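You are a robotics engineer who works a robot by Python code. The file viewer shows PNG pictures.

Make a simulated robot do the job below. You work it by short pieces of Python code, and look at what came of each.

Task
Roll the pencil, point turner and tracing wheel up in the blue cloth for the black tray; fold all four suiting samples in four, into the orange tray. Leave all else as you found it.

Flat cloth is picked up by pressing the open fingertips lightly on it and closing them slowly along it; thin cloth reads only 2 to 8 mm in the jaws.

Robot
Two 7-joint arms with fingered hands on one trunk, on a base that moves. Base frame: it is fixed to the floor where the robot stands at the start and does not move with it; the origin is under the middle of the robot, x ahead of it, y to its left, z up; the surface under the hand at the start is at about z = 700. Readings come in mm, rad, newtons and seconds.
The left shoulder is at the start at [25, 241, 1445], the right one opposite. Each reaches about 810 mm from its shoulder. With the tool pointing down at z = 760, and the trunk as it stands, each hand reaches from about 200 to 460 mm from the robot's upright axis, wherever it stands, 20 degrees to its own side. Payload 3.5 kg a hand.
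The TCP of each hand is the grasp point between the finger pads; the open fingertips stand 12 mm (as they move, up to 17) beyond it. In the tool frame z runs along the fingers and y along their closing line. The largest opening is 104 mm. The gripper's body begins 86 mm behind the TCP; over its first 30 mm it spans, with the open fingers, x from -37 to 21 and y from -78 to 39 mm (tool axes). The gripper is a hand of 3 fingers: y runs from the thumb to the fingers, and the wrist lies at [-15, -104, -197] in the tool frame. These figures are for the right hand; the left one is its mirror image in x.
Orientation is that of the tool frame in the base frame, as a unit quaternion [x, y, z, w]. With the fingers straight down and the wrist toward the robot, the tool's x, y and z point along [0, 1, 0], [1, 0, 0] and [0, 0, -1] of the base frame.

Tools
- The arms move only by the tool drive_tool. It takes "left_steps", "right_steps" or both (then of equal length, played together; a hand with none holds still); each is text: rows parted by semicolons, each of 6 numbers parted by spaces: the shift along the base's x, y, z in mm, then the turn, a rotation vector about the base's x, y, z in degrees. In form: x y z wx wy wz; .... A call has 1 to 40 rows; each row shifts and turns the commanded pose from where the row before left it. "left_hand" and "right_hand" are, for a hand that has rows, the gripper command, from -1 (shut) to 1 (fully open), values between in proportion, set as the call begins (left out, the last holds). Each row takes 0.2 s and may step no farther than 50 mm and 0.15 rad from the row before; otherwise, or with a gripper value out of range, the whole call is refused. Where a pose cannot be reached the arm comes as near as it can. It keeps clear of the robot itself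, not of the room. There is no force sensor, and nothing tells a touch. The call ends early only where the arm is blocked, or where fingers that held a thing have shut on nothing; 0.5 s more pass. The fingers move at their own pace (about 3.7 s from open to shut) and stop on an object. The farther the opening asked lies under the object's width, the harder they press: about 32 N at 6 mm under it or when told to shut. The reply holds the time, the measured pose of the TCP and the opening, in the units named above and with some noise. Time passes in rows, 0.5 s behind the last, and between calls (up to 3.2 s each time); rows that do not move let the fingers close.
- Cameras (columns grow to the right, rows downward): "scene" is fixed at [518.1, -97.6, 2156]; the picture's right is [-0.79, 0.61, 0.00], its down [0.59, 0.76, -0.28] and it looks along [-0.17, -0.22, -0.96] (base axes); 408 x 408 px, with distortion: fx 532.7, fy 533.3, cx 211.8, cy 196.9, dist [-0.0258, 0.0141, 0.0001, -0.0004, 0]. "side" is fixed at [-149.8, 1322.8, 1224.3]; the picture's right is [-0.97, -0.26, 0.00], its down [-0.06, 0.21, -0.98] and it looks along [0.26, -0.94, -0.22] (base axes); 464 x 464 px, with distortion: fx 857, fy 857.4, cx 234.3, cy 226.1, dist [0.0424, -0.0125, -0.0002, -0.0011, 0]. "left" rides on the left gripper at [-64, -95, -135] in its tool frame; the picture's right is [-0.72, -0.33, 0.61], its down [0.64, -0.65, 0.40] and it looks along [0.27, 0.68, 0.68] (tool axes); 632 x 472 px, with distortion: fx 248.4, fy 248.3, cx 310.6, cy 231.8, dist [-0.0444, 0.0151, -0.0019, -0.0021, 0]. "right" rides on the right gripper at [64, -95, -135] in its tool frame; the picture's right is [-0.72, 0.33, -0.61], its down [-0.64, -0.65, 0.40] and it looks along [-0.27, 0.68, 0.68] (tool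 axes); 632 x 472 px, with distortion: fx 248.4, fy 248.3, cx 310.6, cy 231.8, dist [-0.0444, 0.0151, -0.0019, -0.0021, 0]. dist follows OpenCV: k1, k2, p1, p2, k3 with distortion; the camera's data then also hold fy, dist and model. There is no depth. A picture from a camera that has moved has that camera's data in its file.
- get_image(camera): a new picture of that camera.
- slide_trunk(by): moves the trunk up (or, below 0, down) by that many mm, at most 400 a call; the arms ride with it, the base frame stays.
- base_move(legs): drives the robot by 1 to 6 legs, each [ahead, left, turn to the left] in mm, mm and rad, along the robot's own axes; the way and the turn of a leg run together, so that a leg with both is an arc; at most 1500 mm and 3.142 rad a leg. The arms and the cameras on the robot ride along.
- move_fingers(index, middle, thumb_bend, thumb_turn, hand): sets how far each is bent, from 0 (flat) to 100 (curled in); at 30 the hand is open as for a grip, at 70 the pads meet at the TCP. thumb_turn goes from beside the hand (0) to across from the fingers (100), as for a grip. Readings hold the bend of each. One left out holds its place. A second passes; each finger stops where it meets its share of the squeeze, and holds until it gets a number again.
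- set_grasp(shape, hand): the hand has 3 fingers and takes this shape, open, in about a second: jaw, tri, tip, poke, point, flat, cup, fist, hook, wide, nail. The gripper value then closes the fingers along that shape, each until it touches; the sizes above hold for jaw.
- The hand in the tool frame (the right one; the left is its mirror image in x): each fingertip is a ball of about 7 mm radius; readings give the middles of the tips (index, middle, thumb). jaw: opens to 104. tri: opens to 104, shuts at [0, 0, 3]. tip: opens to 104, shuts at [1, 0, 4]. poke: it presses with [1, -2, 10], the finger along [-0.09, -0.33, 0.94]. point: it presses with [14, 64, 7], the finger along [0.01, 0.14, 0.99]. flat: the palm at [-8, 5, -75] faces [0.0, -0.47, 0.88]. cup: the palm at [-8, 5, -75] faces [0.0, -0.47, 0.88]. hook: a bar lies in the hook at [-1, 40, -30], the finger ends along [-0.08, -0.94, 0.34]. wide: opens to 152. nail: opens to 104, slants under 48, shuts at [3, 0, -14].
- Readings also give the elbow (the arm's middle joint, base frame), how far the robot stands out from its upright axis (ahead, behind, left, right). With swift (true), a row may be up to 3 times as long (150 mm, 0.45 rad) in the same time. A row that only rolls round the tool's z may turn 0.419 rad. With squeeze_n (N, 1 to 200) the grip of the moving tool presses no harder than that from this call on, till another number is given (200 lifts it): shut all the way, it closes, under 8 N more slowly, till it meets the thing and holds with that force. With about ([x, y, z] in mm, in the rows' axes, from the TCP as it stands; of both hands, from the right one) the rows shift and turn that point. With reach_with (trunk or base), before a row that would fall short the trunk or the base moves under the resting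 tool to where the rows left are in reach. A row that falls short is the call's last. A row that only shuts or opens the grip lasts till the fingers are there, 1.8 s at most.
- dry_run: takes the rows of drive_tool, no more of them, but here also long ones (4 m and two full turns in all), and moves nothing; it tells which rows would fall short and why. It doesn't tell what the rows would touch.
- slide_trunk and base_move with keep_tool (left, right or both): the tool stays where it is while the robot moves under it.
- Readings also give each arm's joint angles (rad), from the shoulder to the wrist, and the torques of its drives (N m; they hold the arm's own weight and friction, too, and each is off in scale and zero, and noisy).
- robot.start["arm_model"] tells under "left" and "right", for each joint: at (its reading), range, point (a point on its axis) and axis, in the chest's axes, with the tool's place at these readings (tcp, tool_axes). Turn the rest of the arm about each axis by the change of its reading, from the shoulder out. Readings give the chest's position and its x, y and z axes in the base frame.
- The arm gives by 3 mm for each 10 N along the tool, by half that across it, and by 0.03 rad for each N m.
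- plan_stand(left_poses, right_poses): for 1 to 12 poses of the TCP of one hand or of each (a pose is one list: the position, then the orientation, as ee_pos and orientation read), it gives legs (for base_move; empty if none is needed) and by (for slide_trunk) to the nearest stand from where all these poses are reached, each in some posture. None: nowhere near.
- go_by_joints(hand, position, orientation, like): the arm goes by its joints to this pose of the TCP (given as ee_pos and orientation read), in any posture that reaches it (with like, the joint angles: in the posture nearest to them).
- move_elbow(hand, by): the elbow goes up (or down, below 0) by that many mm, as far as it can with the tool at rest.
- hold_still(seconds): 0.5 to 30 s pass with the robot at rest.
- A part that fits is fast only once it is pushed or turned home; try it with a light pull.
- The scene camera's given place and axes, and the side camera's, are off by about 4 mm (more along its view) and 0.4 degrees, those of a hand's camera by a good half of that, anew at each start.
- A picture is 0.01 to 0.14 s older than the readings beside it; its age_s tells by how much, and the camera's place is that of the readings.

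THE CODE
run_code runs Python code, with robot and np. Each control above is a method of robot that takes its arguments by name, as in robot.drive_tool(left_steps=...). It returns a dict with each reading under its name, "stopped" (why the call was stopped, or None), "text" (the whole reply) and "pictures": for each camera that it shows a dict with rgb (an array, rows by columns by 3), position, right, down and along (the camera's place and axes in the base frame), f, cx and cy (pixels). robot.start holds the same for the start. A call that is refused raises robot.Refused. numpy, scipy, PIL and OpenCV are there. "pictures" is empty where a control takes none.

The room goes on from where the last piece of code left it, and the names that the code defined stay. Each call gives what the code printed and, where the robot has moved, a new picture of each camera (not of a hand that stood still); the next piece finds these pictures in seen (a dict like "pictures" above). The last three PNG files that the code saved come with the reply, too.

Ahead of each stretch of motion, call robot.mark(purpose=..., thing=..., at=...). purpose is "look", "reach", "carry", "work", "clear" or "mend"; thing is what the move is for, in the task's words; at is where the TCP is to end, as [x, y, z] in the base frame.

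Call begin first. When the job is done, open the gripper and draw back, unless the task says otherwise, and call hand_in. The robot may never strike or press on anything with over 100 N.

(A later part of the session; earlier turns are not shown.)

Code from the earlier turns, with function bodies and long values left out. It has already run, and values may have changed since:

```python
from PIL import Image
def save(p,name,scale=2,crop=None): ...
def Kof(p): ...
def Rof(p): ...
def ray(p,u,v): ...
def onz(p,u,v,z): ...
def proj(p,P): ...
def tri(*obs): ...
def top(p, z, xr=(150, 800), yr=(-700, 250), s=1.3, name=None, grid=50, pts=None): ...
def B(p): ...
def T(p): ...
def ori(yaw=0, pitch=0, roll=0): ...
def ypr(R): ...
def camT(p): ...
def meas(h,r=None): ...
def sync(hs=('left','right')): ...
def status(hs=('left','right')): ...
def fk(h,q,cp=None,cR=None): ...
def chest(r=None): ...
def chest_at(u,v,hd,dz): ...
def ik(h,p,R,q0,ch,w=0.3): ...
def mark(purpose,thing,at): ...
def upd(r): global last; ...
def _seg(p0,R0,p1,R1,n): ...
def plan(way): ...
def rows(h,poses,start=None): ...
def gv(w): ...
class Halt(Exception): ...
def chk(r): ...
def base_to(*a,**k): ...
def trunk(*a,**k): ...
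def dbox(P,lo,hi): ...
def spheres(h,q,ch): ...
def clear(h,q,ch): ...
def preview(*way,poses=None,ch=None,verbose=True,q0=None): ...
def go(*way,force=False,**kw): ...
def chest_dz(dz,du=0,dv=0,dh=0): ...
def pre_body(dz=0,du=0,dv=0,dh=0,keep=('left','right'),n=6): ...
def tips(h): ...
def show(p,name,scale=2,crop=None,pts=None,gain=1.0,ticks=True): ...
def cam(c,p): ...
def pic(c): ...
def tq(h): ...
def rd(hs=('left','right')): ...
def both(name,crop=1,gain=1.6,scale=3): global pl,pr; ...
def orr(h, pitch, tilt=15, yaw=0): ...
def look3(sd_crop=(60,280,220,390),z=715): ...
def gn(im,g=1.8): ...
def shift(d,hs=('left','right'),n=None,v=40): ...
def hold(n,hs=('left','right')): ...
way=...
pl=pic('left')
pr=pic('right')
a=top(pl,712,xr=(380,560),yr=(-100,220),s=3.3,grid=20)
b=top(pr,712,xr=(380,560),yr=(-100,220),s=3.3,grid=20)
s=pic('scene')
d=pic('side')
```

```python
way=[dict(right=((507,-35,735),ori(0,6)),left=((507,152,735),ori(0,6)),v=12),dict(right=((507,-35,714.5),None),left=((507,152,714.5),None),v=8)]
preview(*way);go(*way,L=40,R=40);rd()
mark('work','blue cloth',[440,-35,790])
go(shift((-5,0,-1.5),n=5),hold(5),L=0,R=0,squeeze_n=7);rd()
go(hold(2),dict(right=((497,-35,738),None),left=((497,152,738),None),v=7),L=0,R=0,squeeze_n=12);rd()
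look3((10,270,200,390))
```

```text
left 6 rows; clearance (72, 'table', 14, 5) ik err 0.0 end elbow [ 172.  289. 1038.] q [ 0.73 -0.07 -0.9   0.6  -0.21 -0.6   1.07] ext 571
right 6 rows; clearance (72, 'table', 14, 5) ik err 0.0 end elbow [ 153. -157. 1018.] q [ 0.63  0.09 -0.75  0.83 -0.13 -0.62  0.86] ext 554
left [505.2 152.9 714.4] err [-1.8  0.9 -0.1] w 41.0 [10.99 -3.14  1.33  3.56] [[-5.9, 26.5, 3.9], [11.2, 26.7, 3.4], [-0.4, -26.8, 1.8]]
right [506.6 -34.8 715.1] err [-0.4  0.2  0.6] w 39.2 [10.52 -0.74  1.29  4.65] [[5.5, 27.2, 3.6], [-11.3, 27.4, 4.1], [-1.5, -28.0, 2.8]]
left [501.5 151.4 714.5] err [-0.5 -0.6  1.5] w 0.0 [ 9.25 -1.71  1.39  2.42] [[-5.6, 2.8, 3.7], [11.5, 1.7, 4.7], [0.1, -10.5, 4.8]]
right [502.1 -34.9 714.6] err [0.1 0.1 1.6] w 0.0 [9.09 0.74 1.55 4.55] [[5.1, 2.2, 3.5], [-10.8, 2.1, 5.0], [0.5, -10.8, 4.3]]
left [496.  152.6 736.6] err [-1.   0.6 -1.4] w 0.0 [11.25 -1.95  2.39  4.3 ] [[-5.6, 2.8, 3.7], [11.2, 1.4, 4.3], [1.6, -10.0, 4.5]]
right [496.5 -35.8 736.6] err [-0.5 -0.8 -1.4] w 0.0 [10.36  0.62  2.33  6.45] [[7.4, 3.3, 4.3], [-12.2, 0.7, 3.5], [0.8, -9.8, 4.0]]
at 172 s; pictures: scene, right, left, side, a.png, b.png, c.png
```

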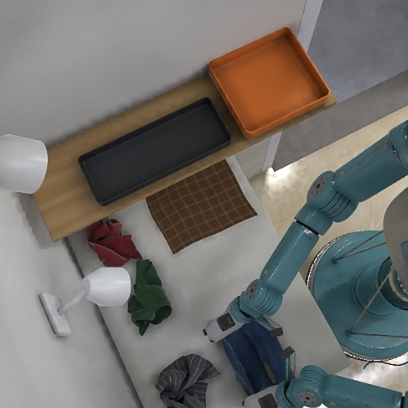

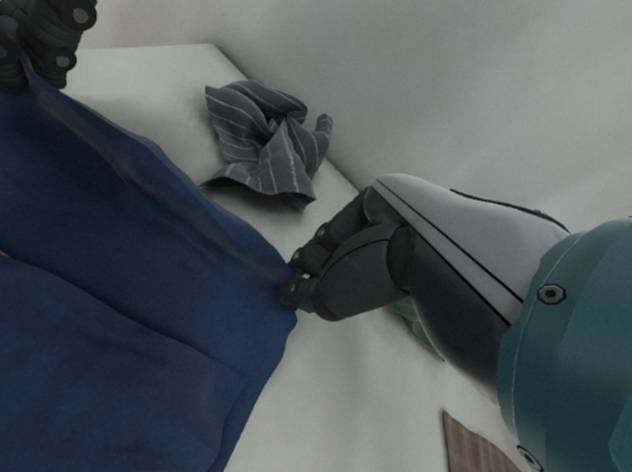

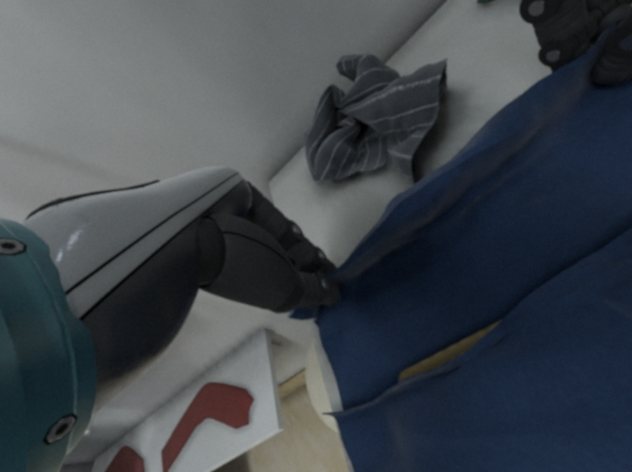

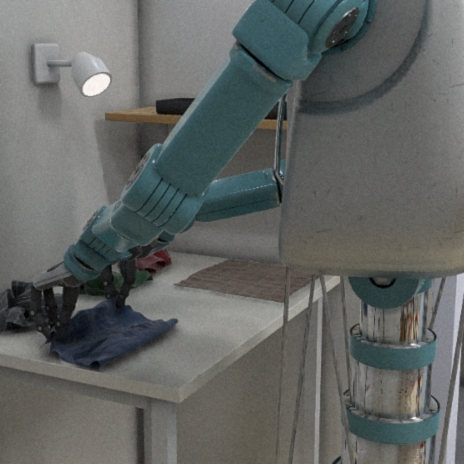

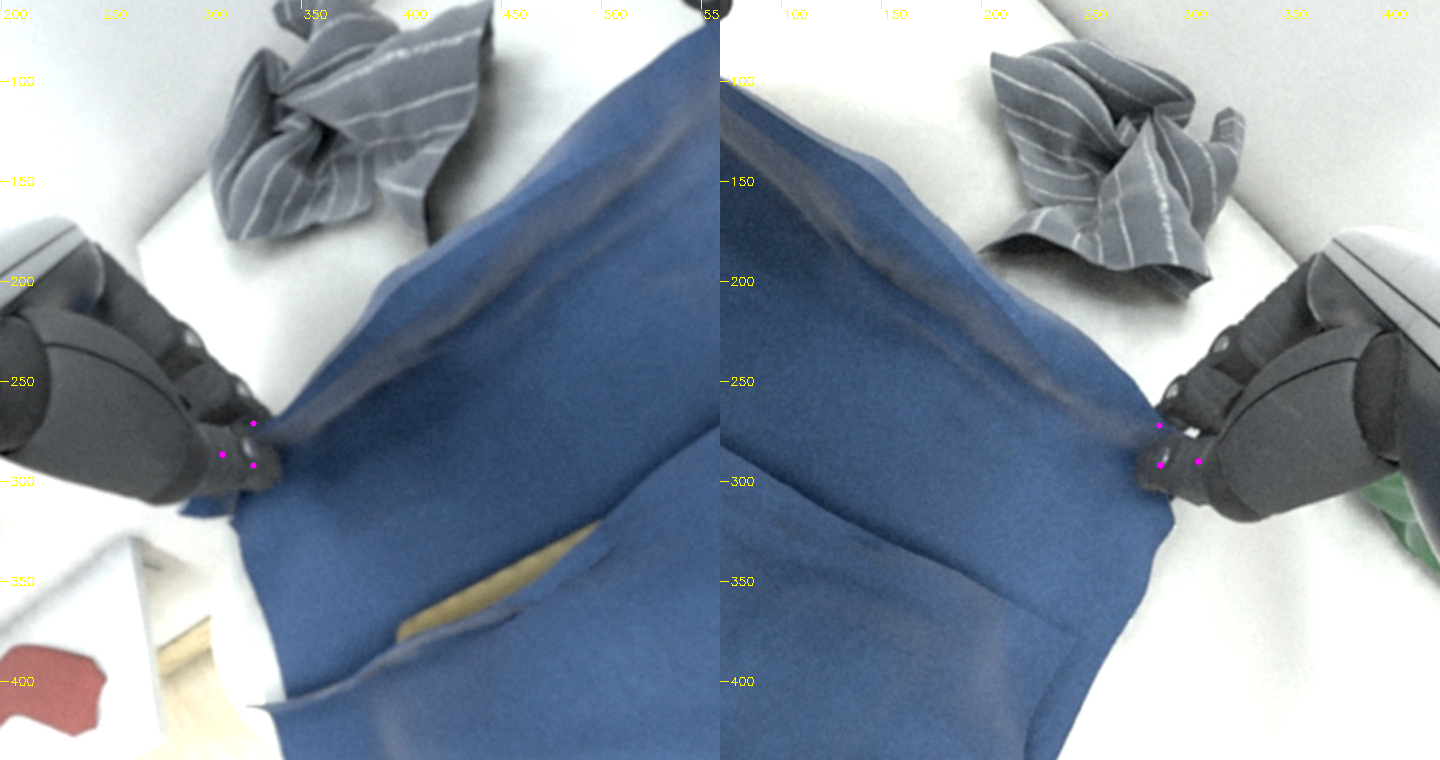

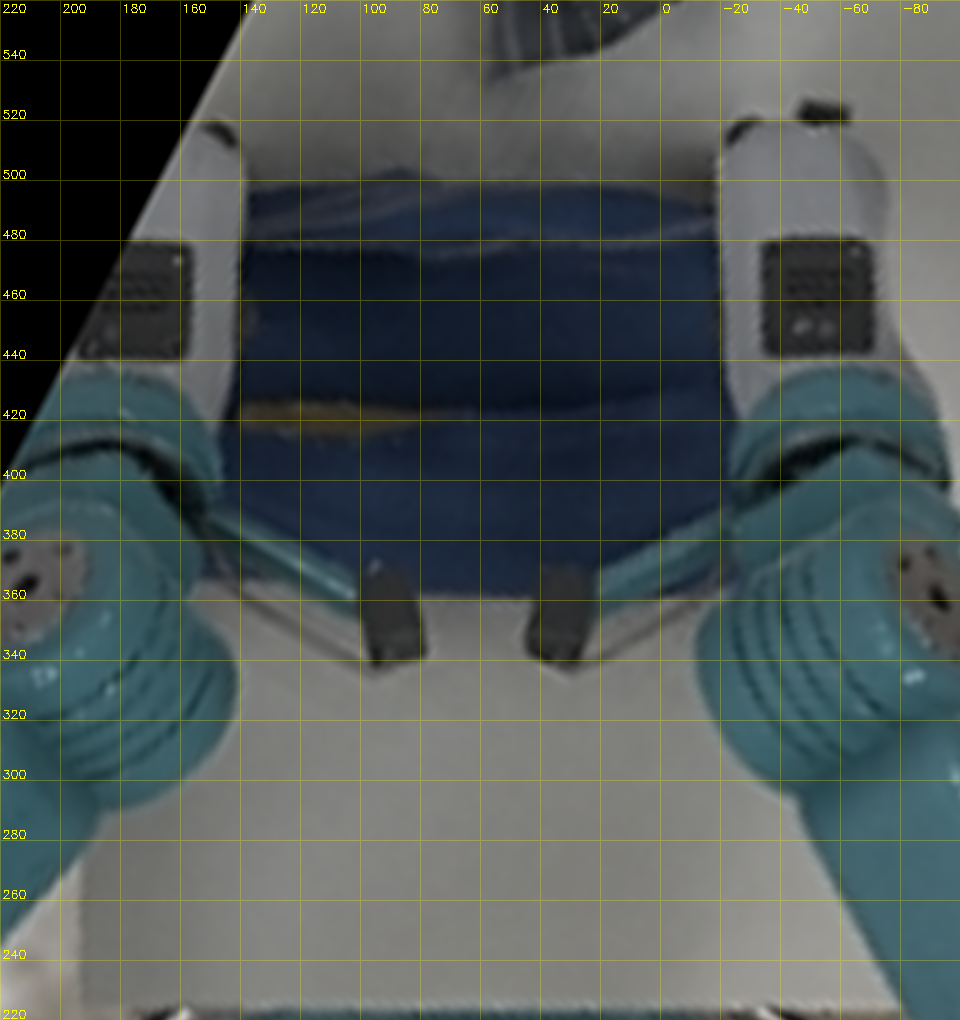

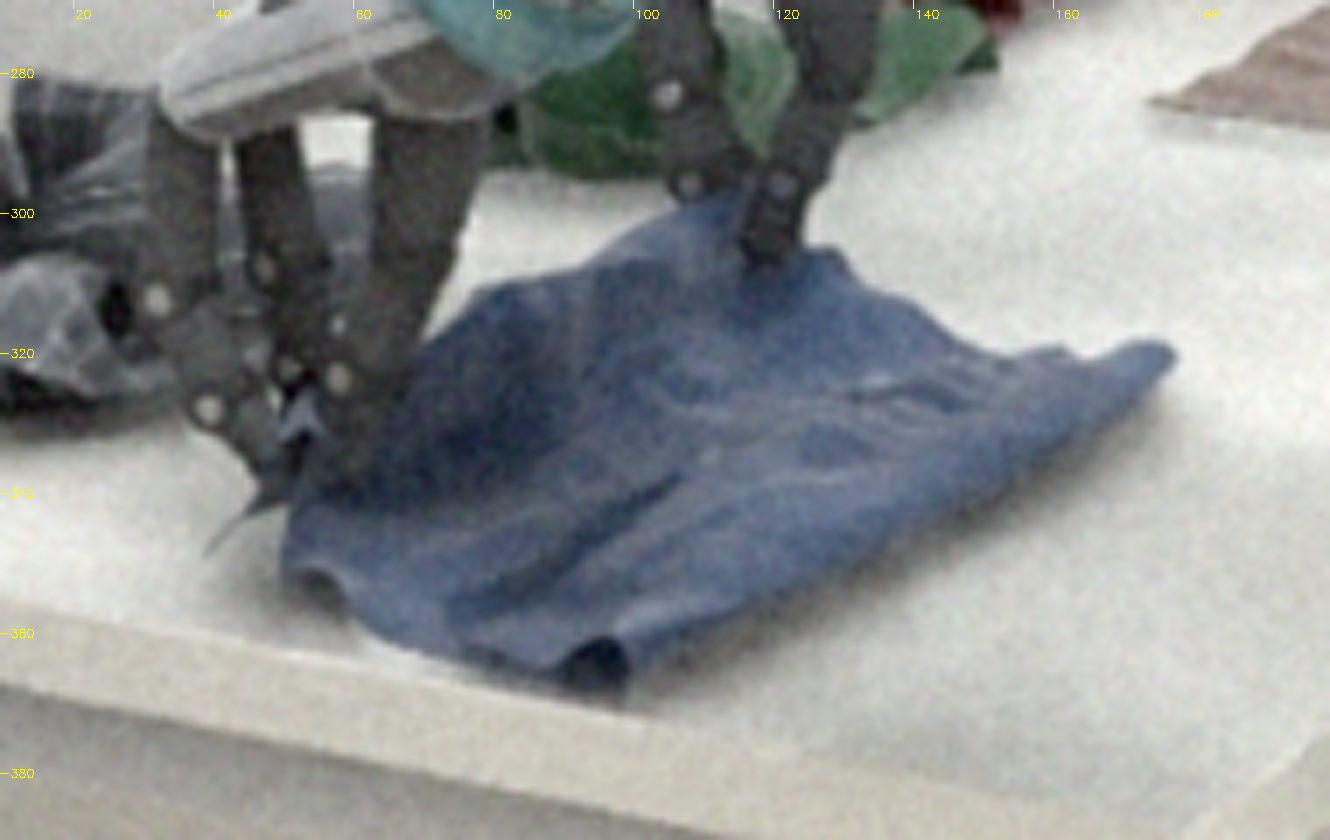

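```python
status(['left','right'])
```

```text
left pos [496.  152.6 736.6] ypr [0.2 5.9 0.1] err [-1.   0.6 -1.4] w 0.0 elbow [ 171.  327. 1033.] q [ 0.74  0.07 -1.09  0.88 -0.08 -0.78  1.14]
right pos [496.5 -35.8 736.6] ypr [ 0.1  5.9 -0. ] err [-0.5 -0.8 -1.4] w 0.0 elbow [ 134. -171. 1007.] q [ 0.55  0.13 -0.68  1.04 -0.11 -0.74  0.78]
t 172.1 base [-73.  89.] 0.2 chest [ -43.   91. 1267.] stopped None
at 172 s; pictures: none, as the robot has not moved
```

```python
look3()
s=pic('scene'); 
```

```text
at 172 s; pictures: a.png, b.png, c.png
```

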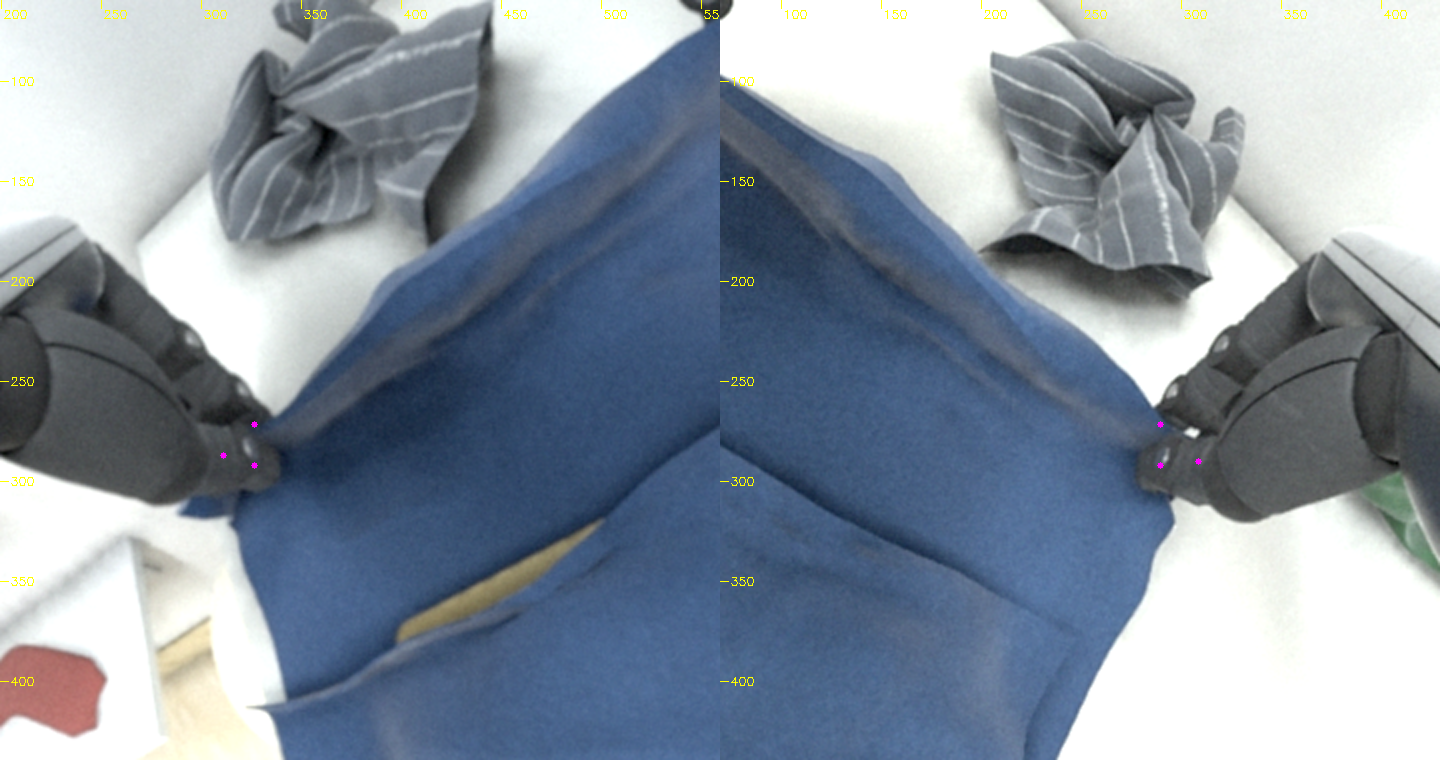

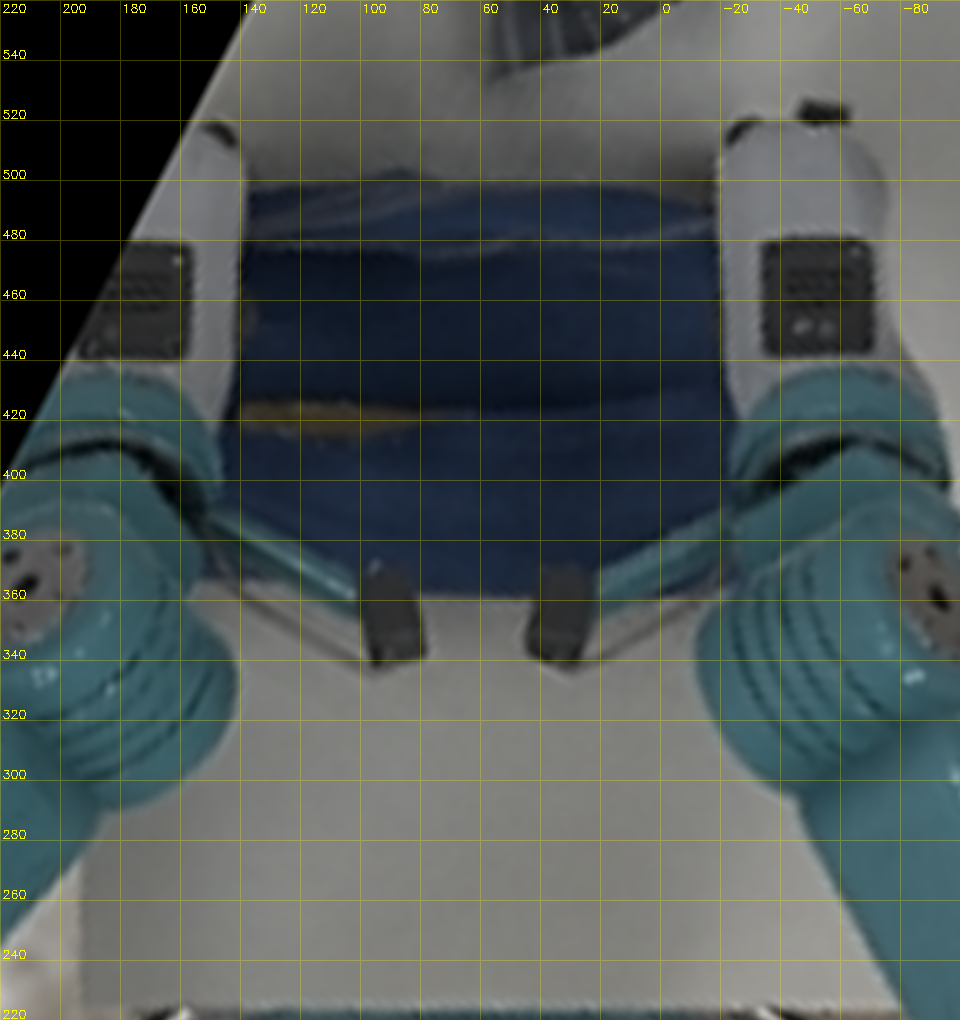

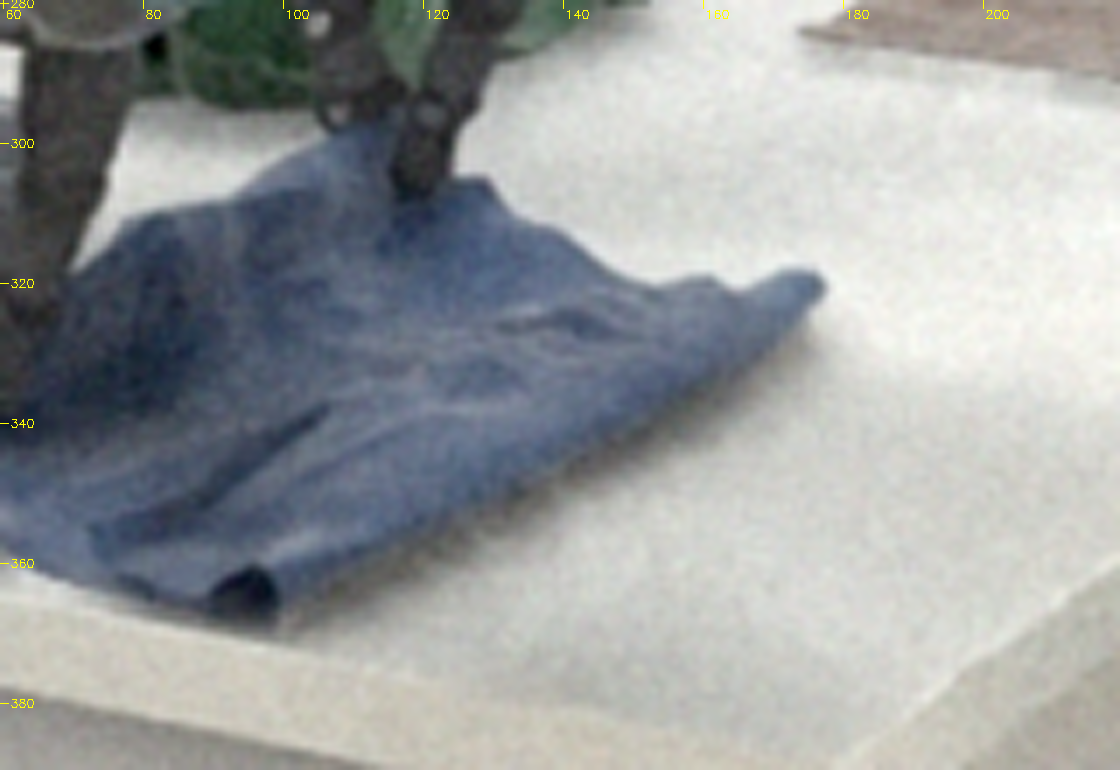

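```python
def W(u,z,p,vr=-35,vl=152,**k): return dict(right=([u,vr,z],ori(0,p)),left=([u,vl,z],ori(0,p)),**k)
way=[W(480,762,10,v=22),W(452,778,15,v=22),W(420,779,20,v=22),W(392,767,24,v=22)]
preview(*way,W(357,724,30))
mark('work','blue cloth',(392,-35,767))
go(*way)
status(); look3()
```

```text
left 10 rows; clearance (69, 'table', 12, 9) ik err 0.0 end elbow [ 49. 383. 976.] q [ 0.3   0.26 -1.23  1.33 -1.02 -1.01  1.8 ] ext 492
right 10 rows; clearance (60, 'shelf', 5, 7) ik err 0.0 end elbow [  -3. -229.  974.] q [ 0.09  0.34 -0.89  1.44 -1.15 -0.77  1.72] ext 474
left pos [391.1 152.1 766.6] ypr [ 0.2 24.1  0.2] err [-0.9  0.1 -0.4] w 0.0 elbow [ 74. 394. 985.] q [ 0.38  0.29 -1.16  1.5  -0.7  -1.03  1.5 ]
right pos [390.7 -35.5 765.7] ypr [ 0.1 24.  -0.1] err [-1.3 -0.5 -1.3] w 0.0 elbow [  -9. -206.  968.] q [ 0.05  0.24 -0.63  1.61 -0.74 -0.7   1.13]
t 174.2 base [-73.  89.] 0.2 chest [ -43.   91. 1267.] stopped None
at 174 s; pictures: scene, right, left, side, a.png, b.png, c.png
```

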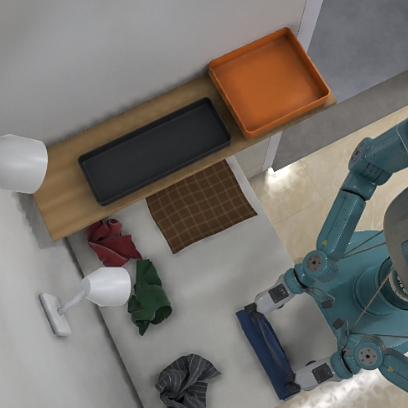

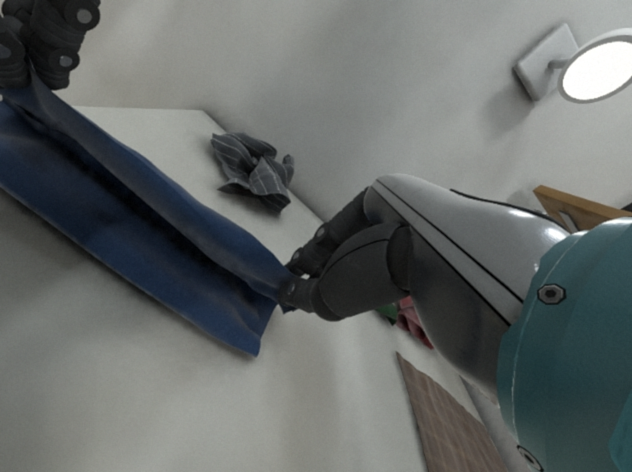

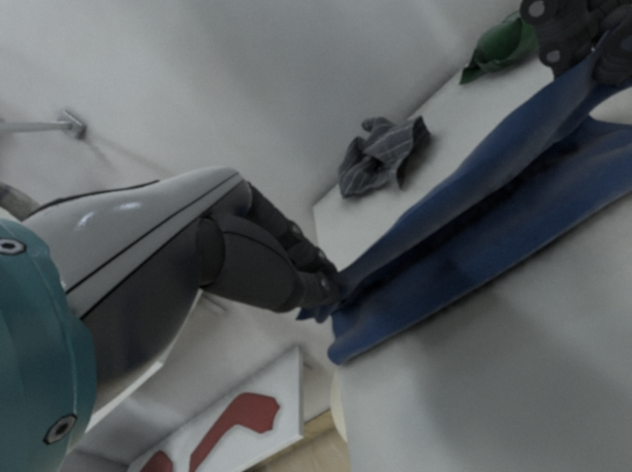

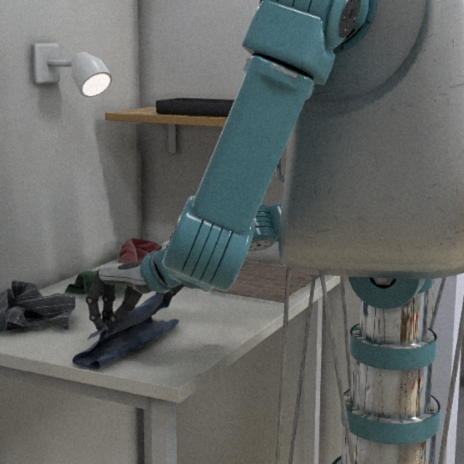

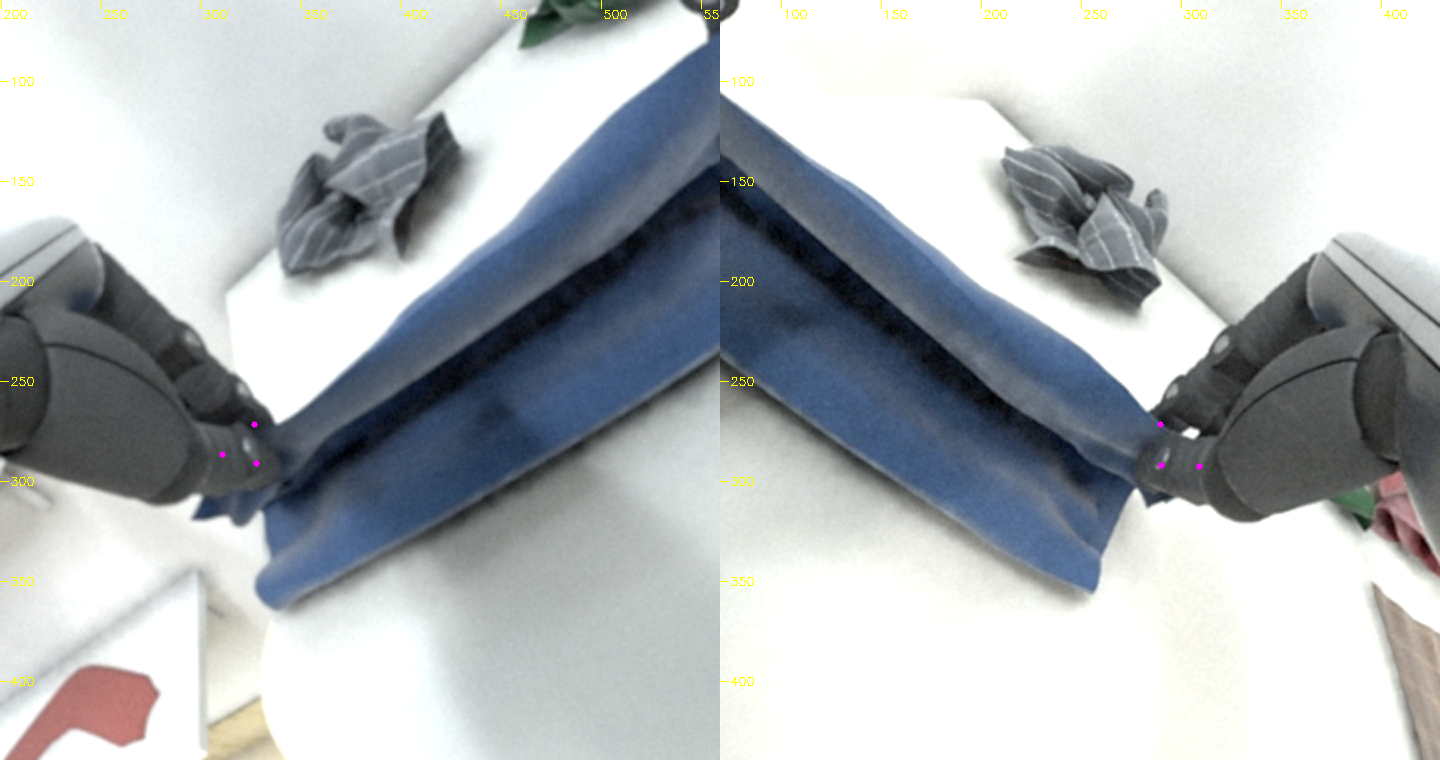

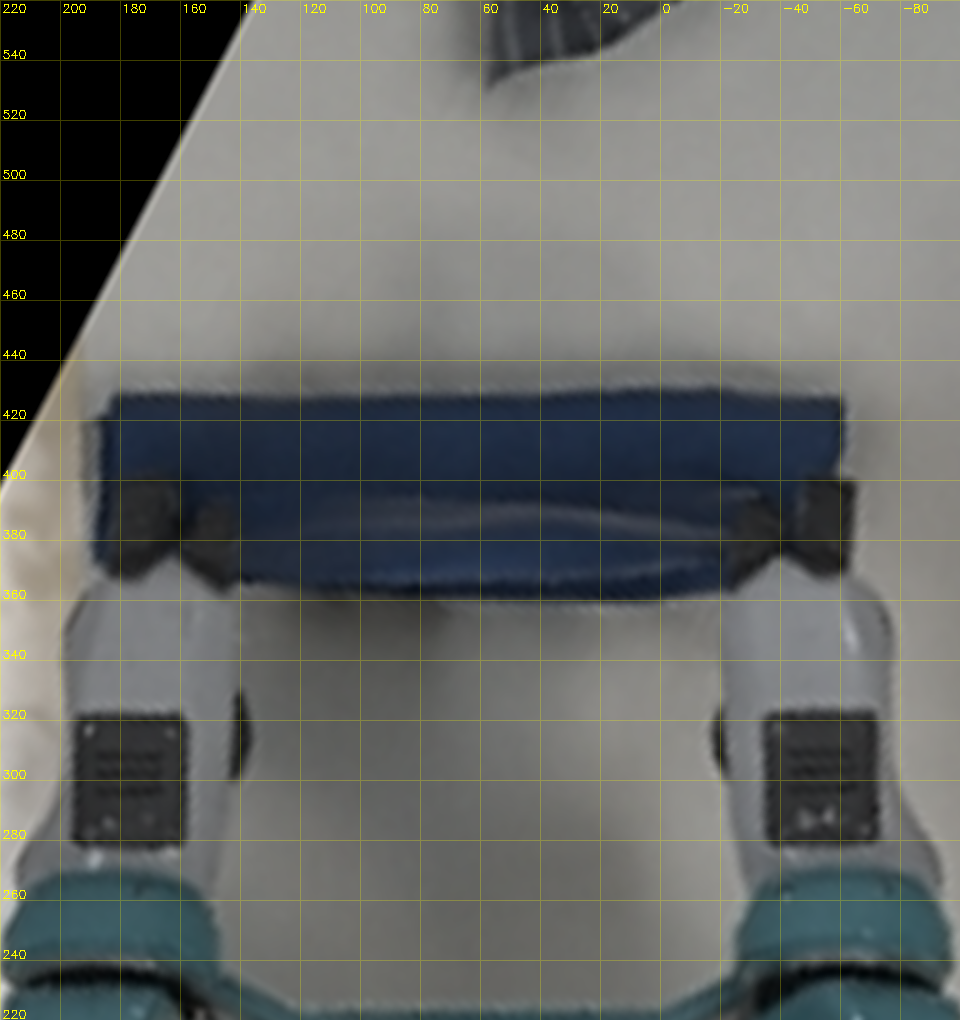

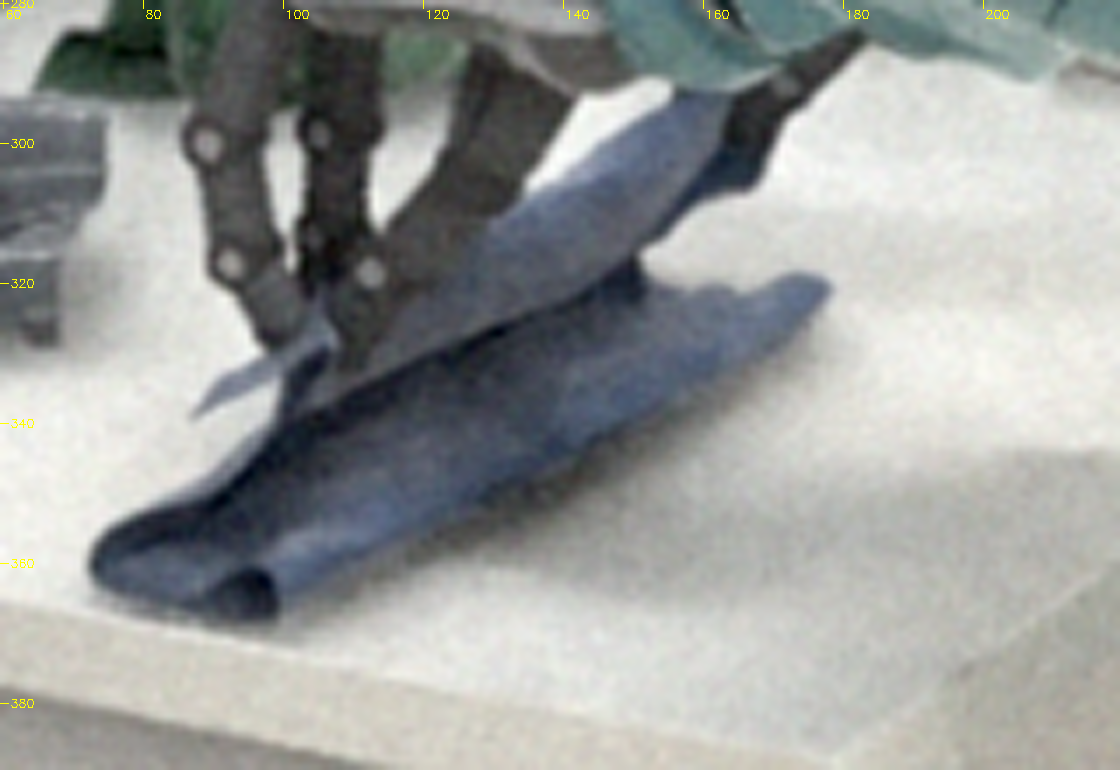

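```python
way=[W(368,752,27,v=16),W(350,733,30,v=14)]
mark('work','blue cloth',(350,-35,733))
go(*way)
status(); look3()
```

```text
left pos [348.7 152.3 732. ] ypr [ 0.3 29.8  0.1] err [-1.3  0.3 -1. ] w 0.0 elbow [ 45. 388. 976.] q [ 0.28  0.28 -1.24  1.39 -1.   -1.04  1.77]
right pos [349.1 -35.2 731.7] ypr [ 0.1 30.2  0.2] err [-0.9 -0.2 -1.3] w 0.0 elbow [ -47. -198.  967.] q [-0.08  0.22 -0.62  1.5  -1.26 -0.58  1.58]
t 175.4 base [-73.  89.] 0.2 chest [ -43.   90. 1267.] stopped None
at 176 s; pictures: scene, right, left, side, a.png, b.png, c.png
```

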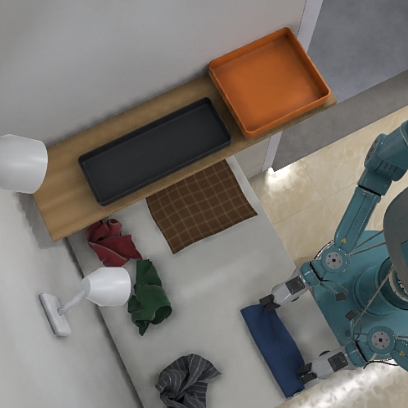

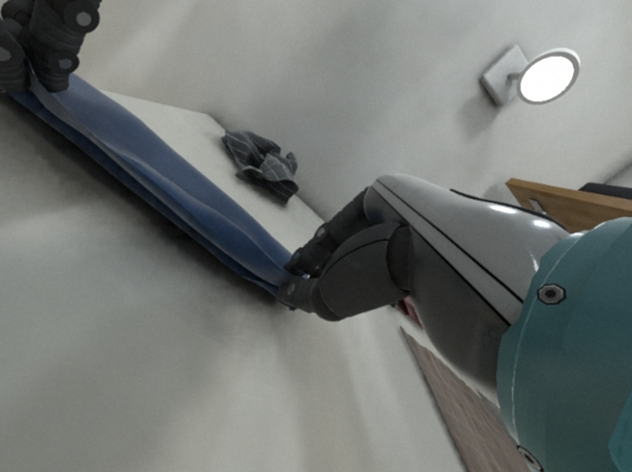

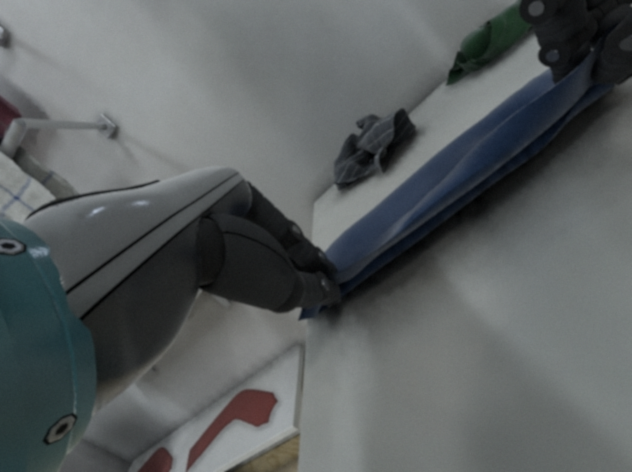

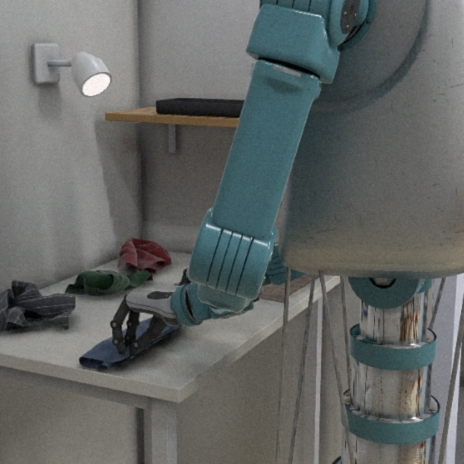

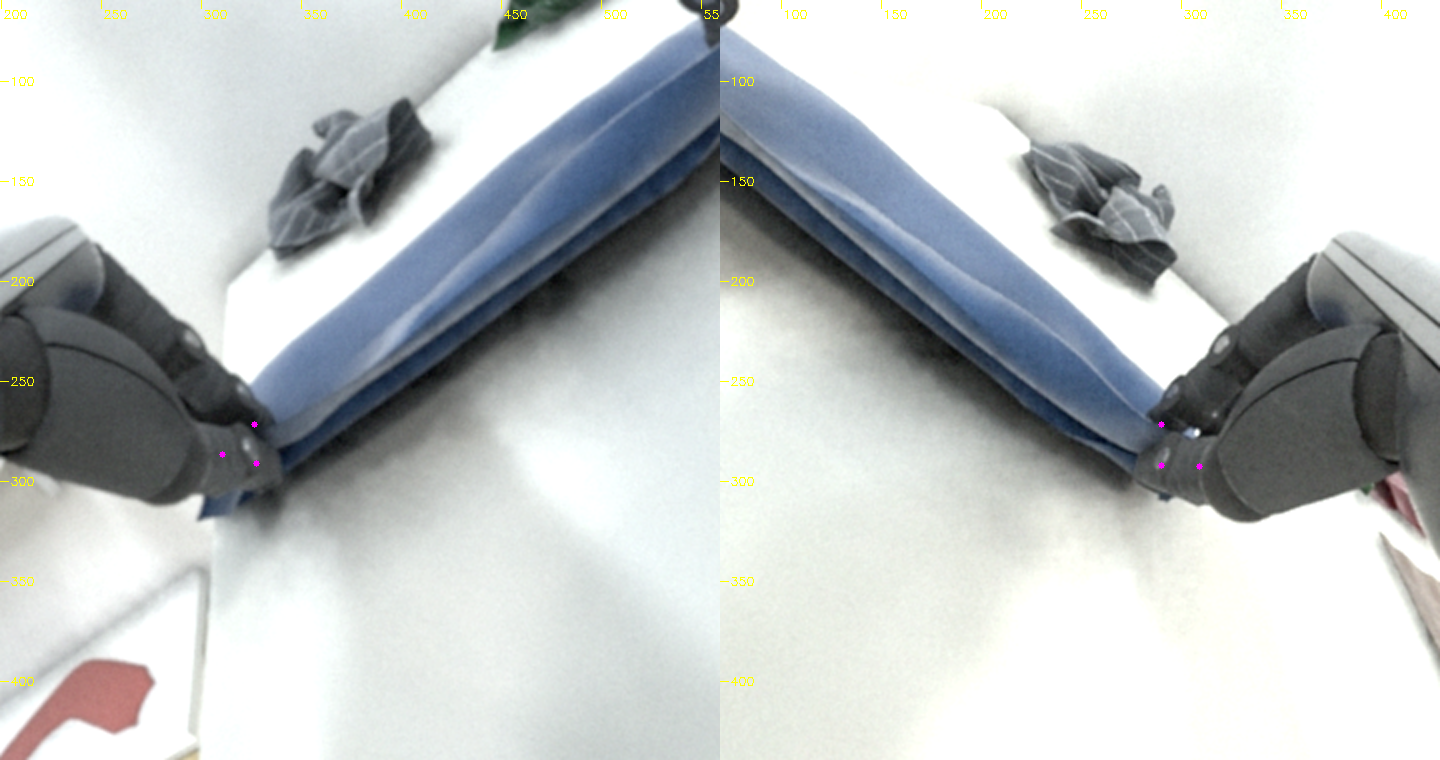

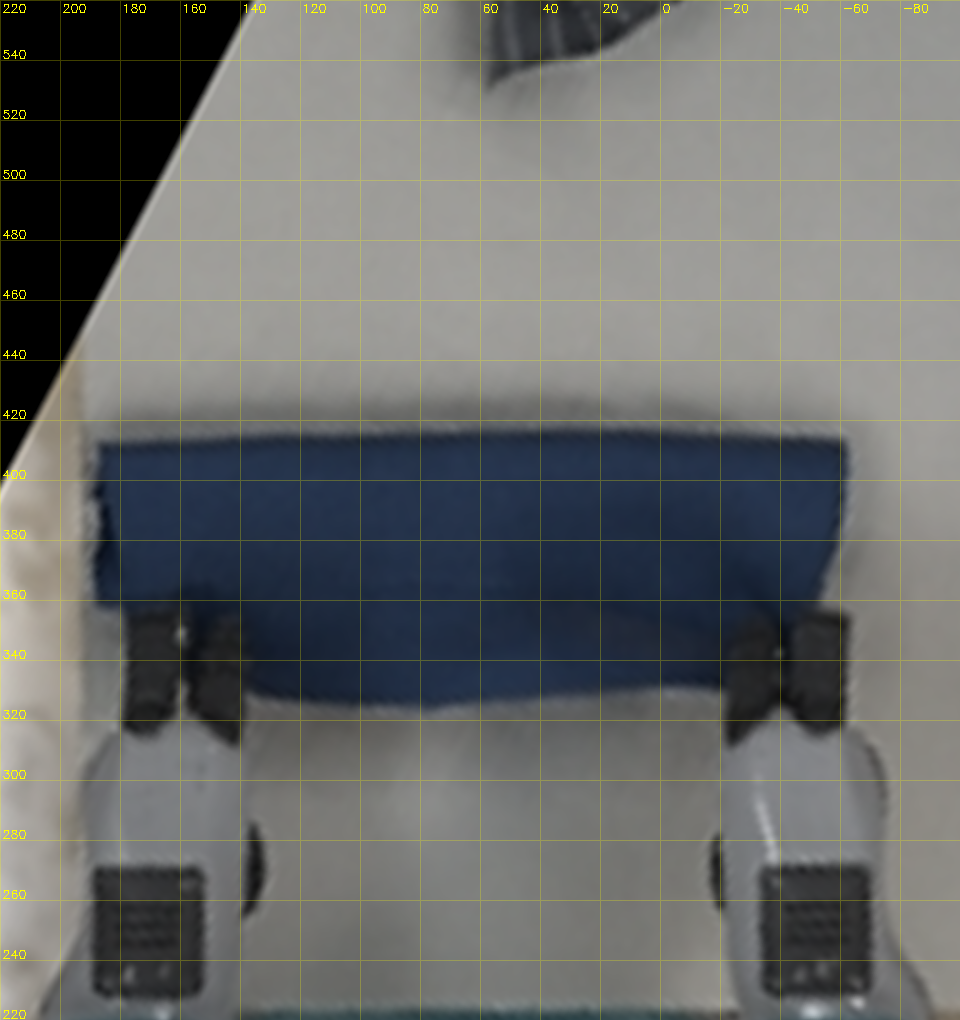

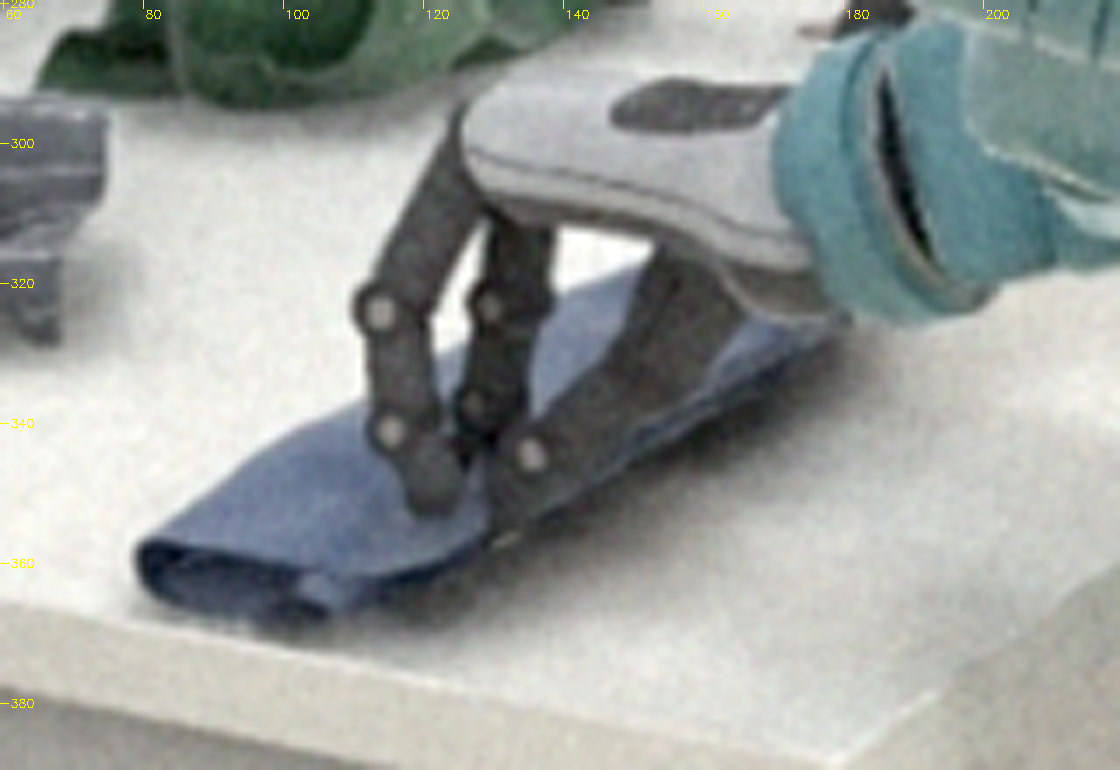

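```python
d=pic('side')
pts=[[u,185,z] for u in (340,360,380,400,420) for z in (701,711,721)]
acc=np.mean([robot.get_image(camera='side')['pictures']['side']['rgb'].astype(float) for _ in range(6)],0)
d2=dict(d);d2['rgb']=acc.astype(np.uint8)
show(d2,'c.png',16,(70,335,140,380),pts,2.0)
def avg(c,n=5):
    p=pic(c);acc=[p['rgb'].astype(float)]+[pic(c)['rgb'].astype(float) for _ in range(n-1)]
    p=dict(p);p['rgb']=np.mean(acc,0).round().astype(np.uint8);return p
pr=avg('right');pl=avg('left')
show(pr,'a.png',4,(0,40,320,320),[[u,v,701] for u in (340,360) for v in (-20,20,60,100,140)],2.2)
show(pl,'b.png',4,(290,40,632,330),[[u,v,701] for u in (340,360) for v in (-20,20,60,100,140)],2.4)
```

```text
at 176 s; pictures: c.png, a.png, b.png
```

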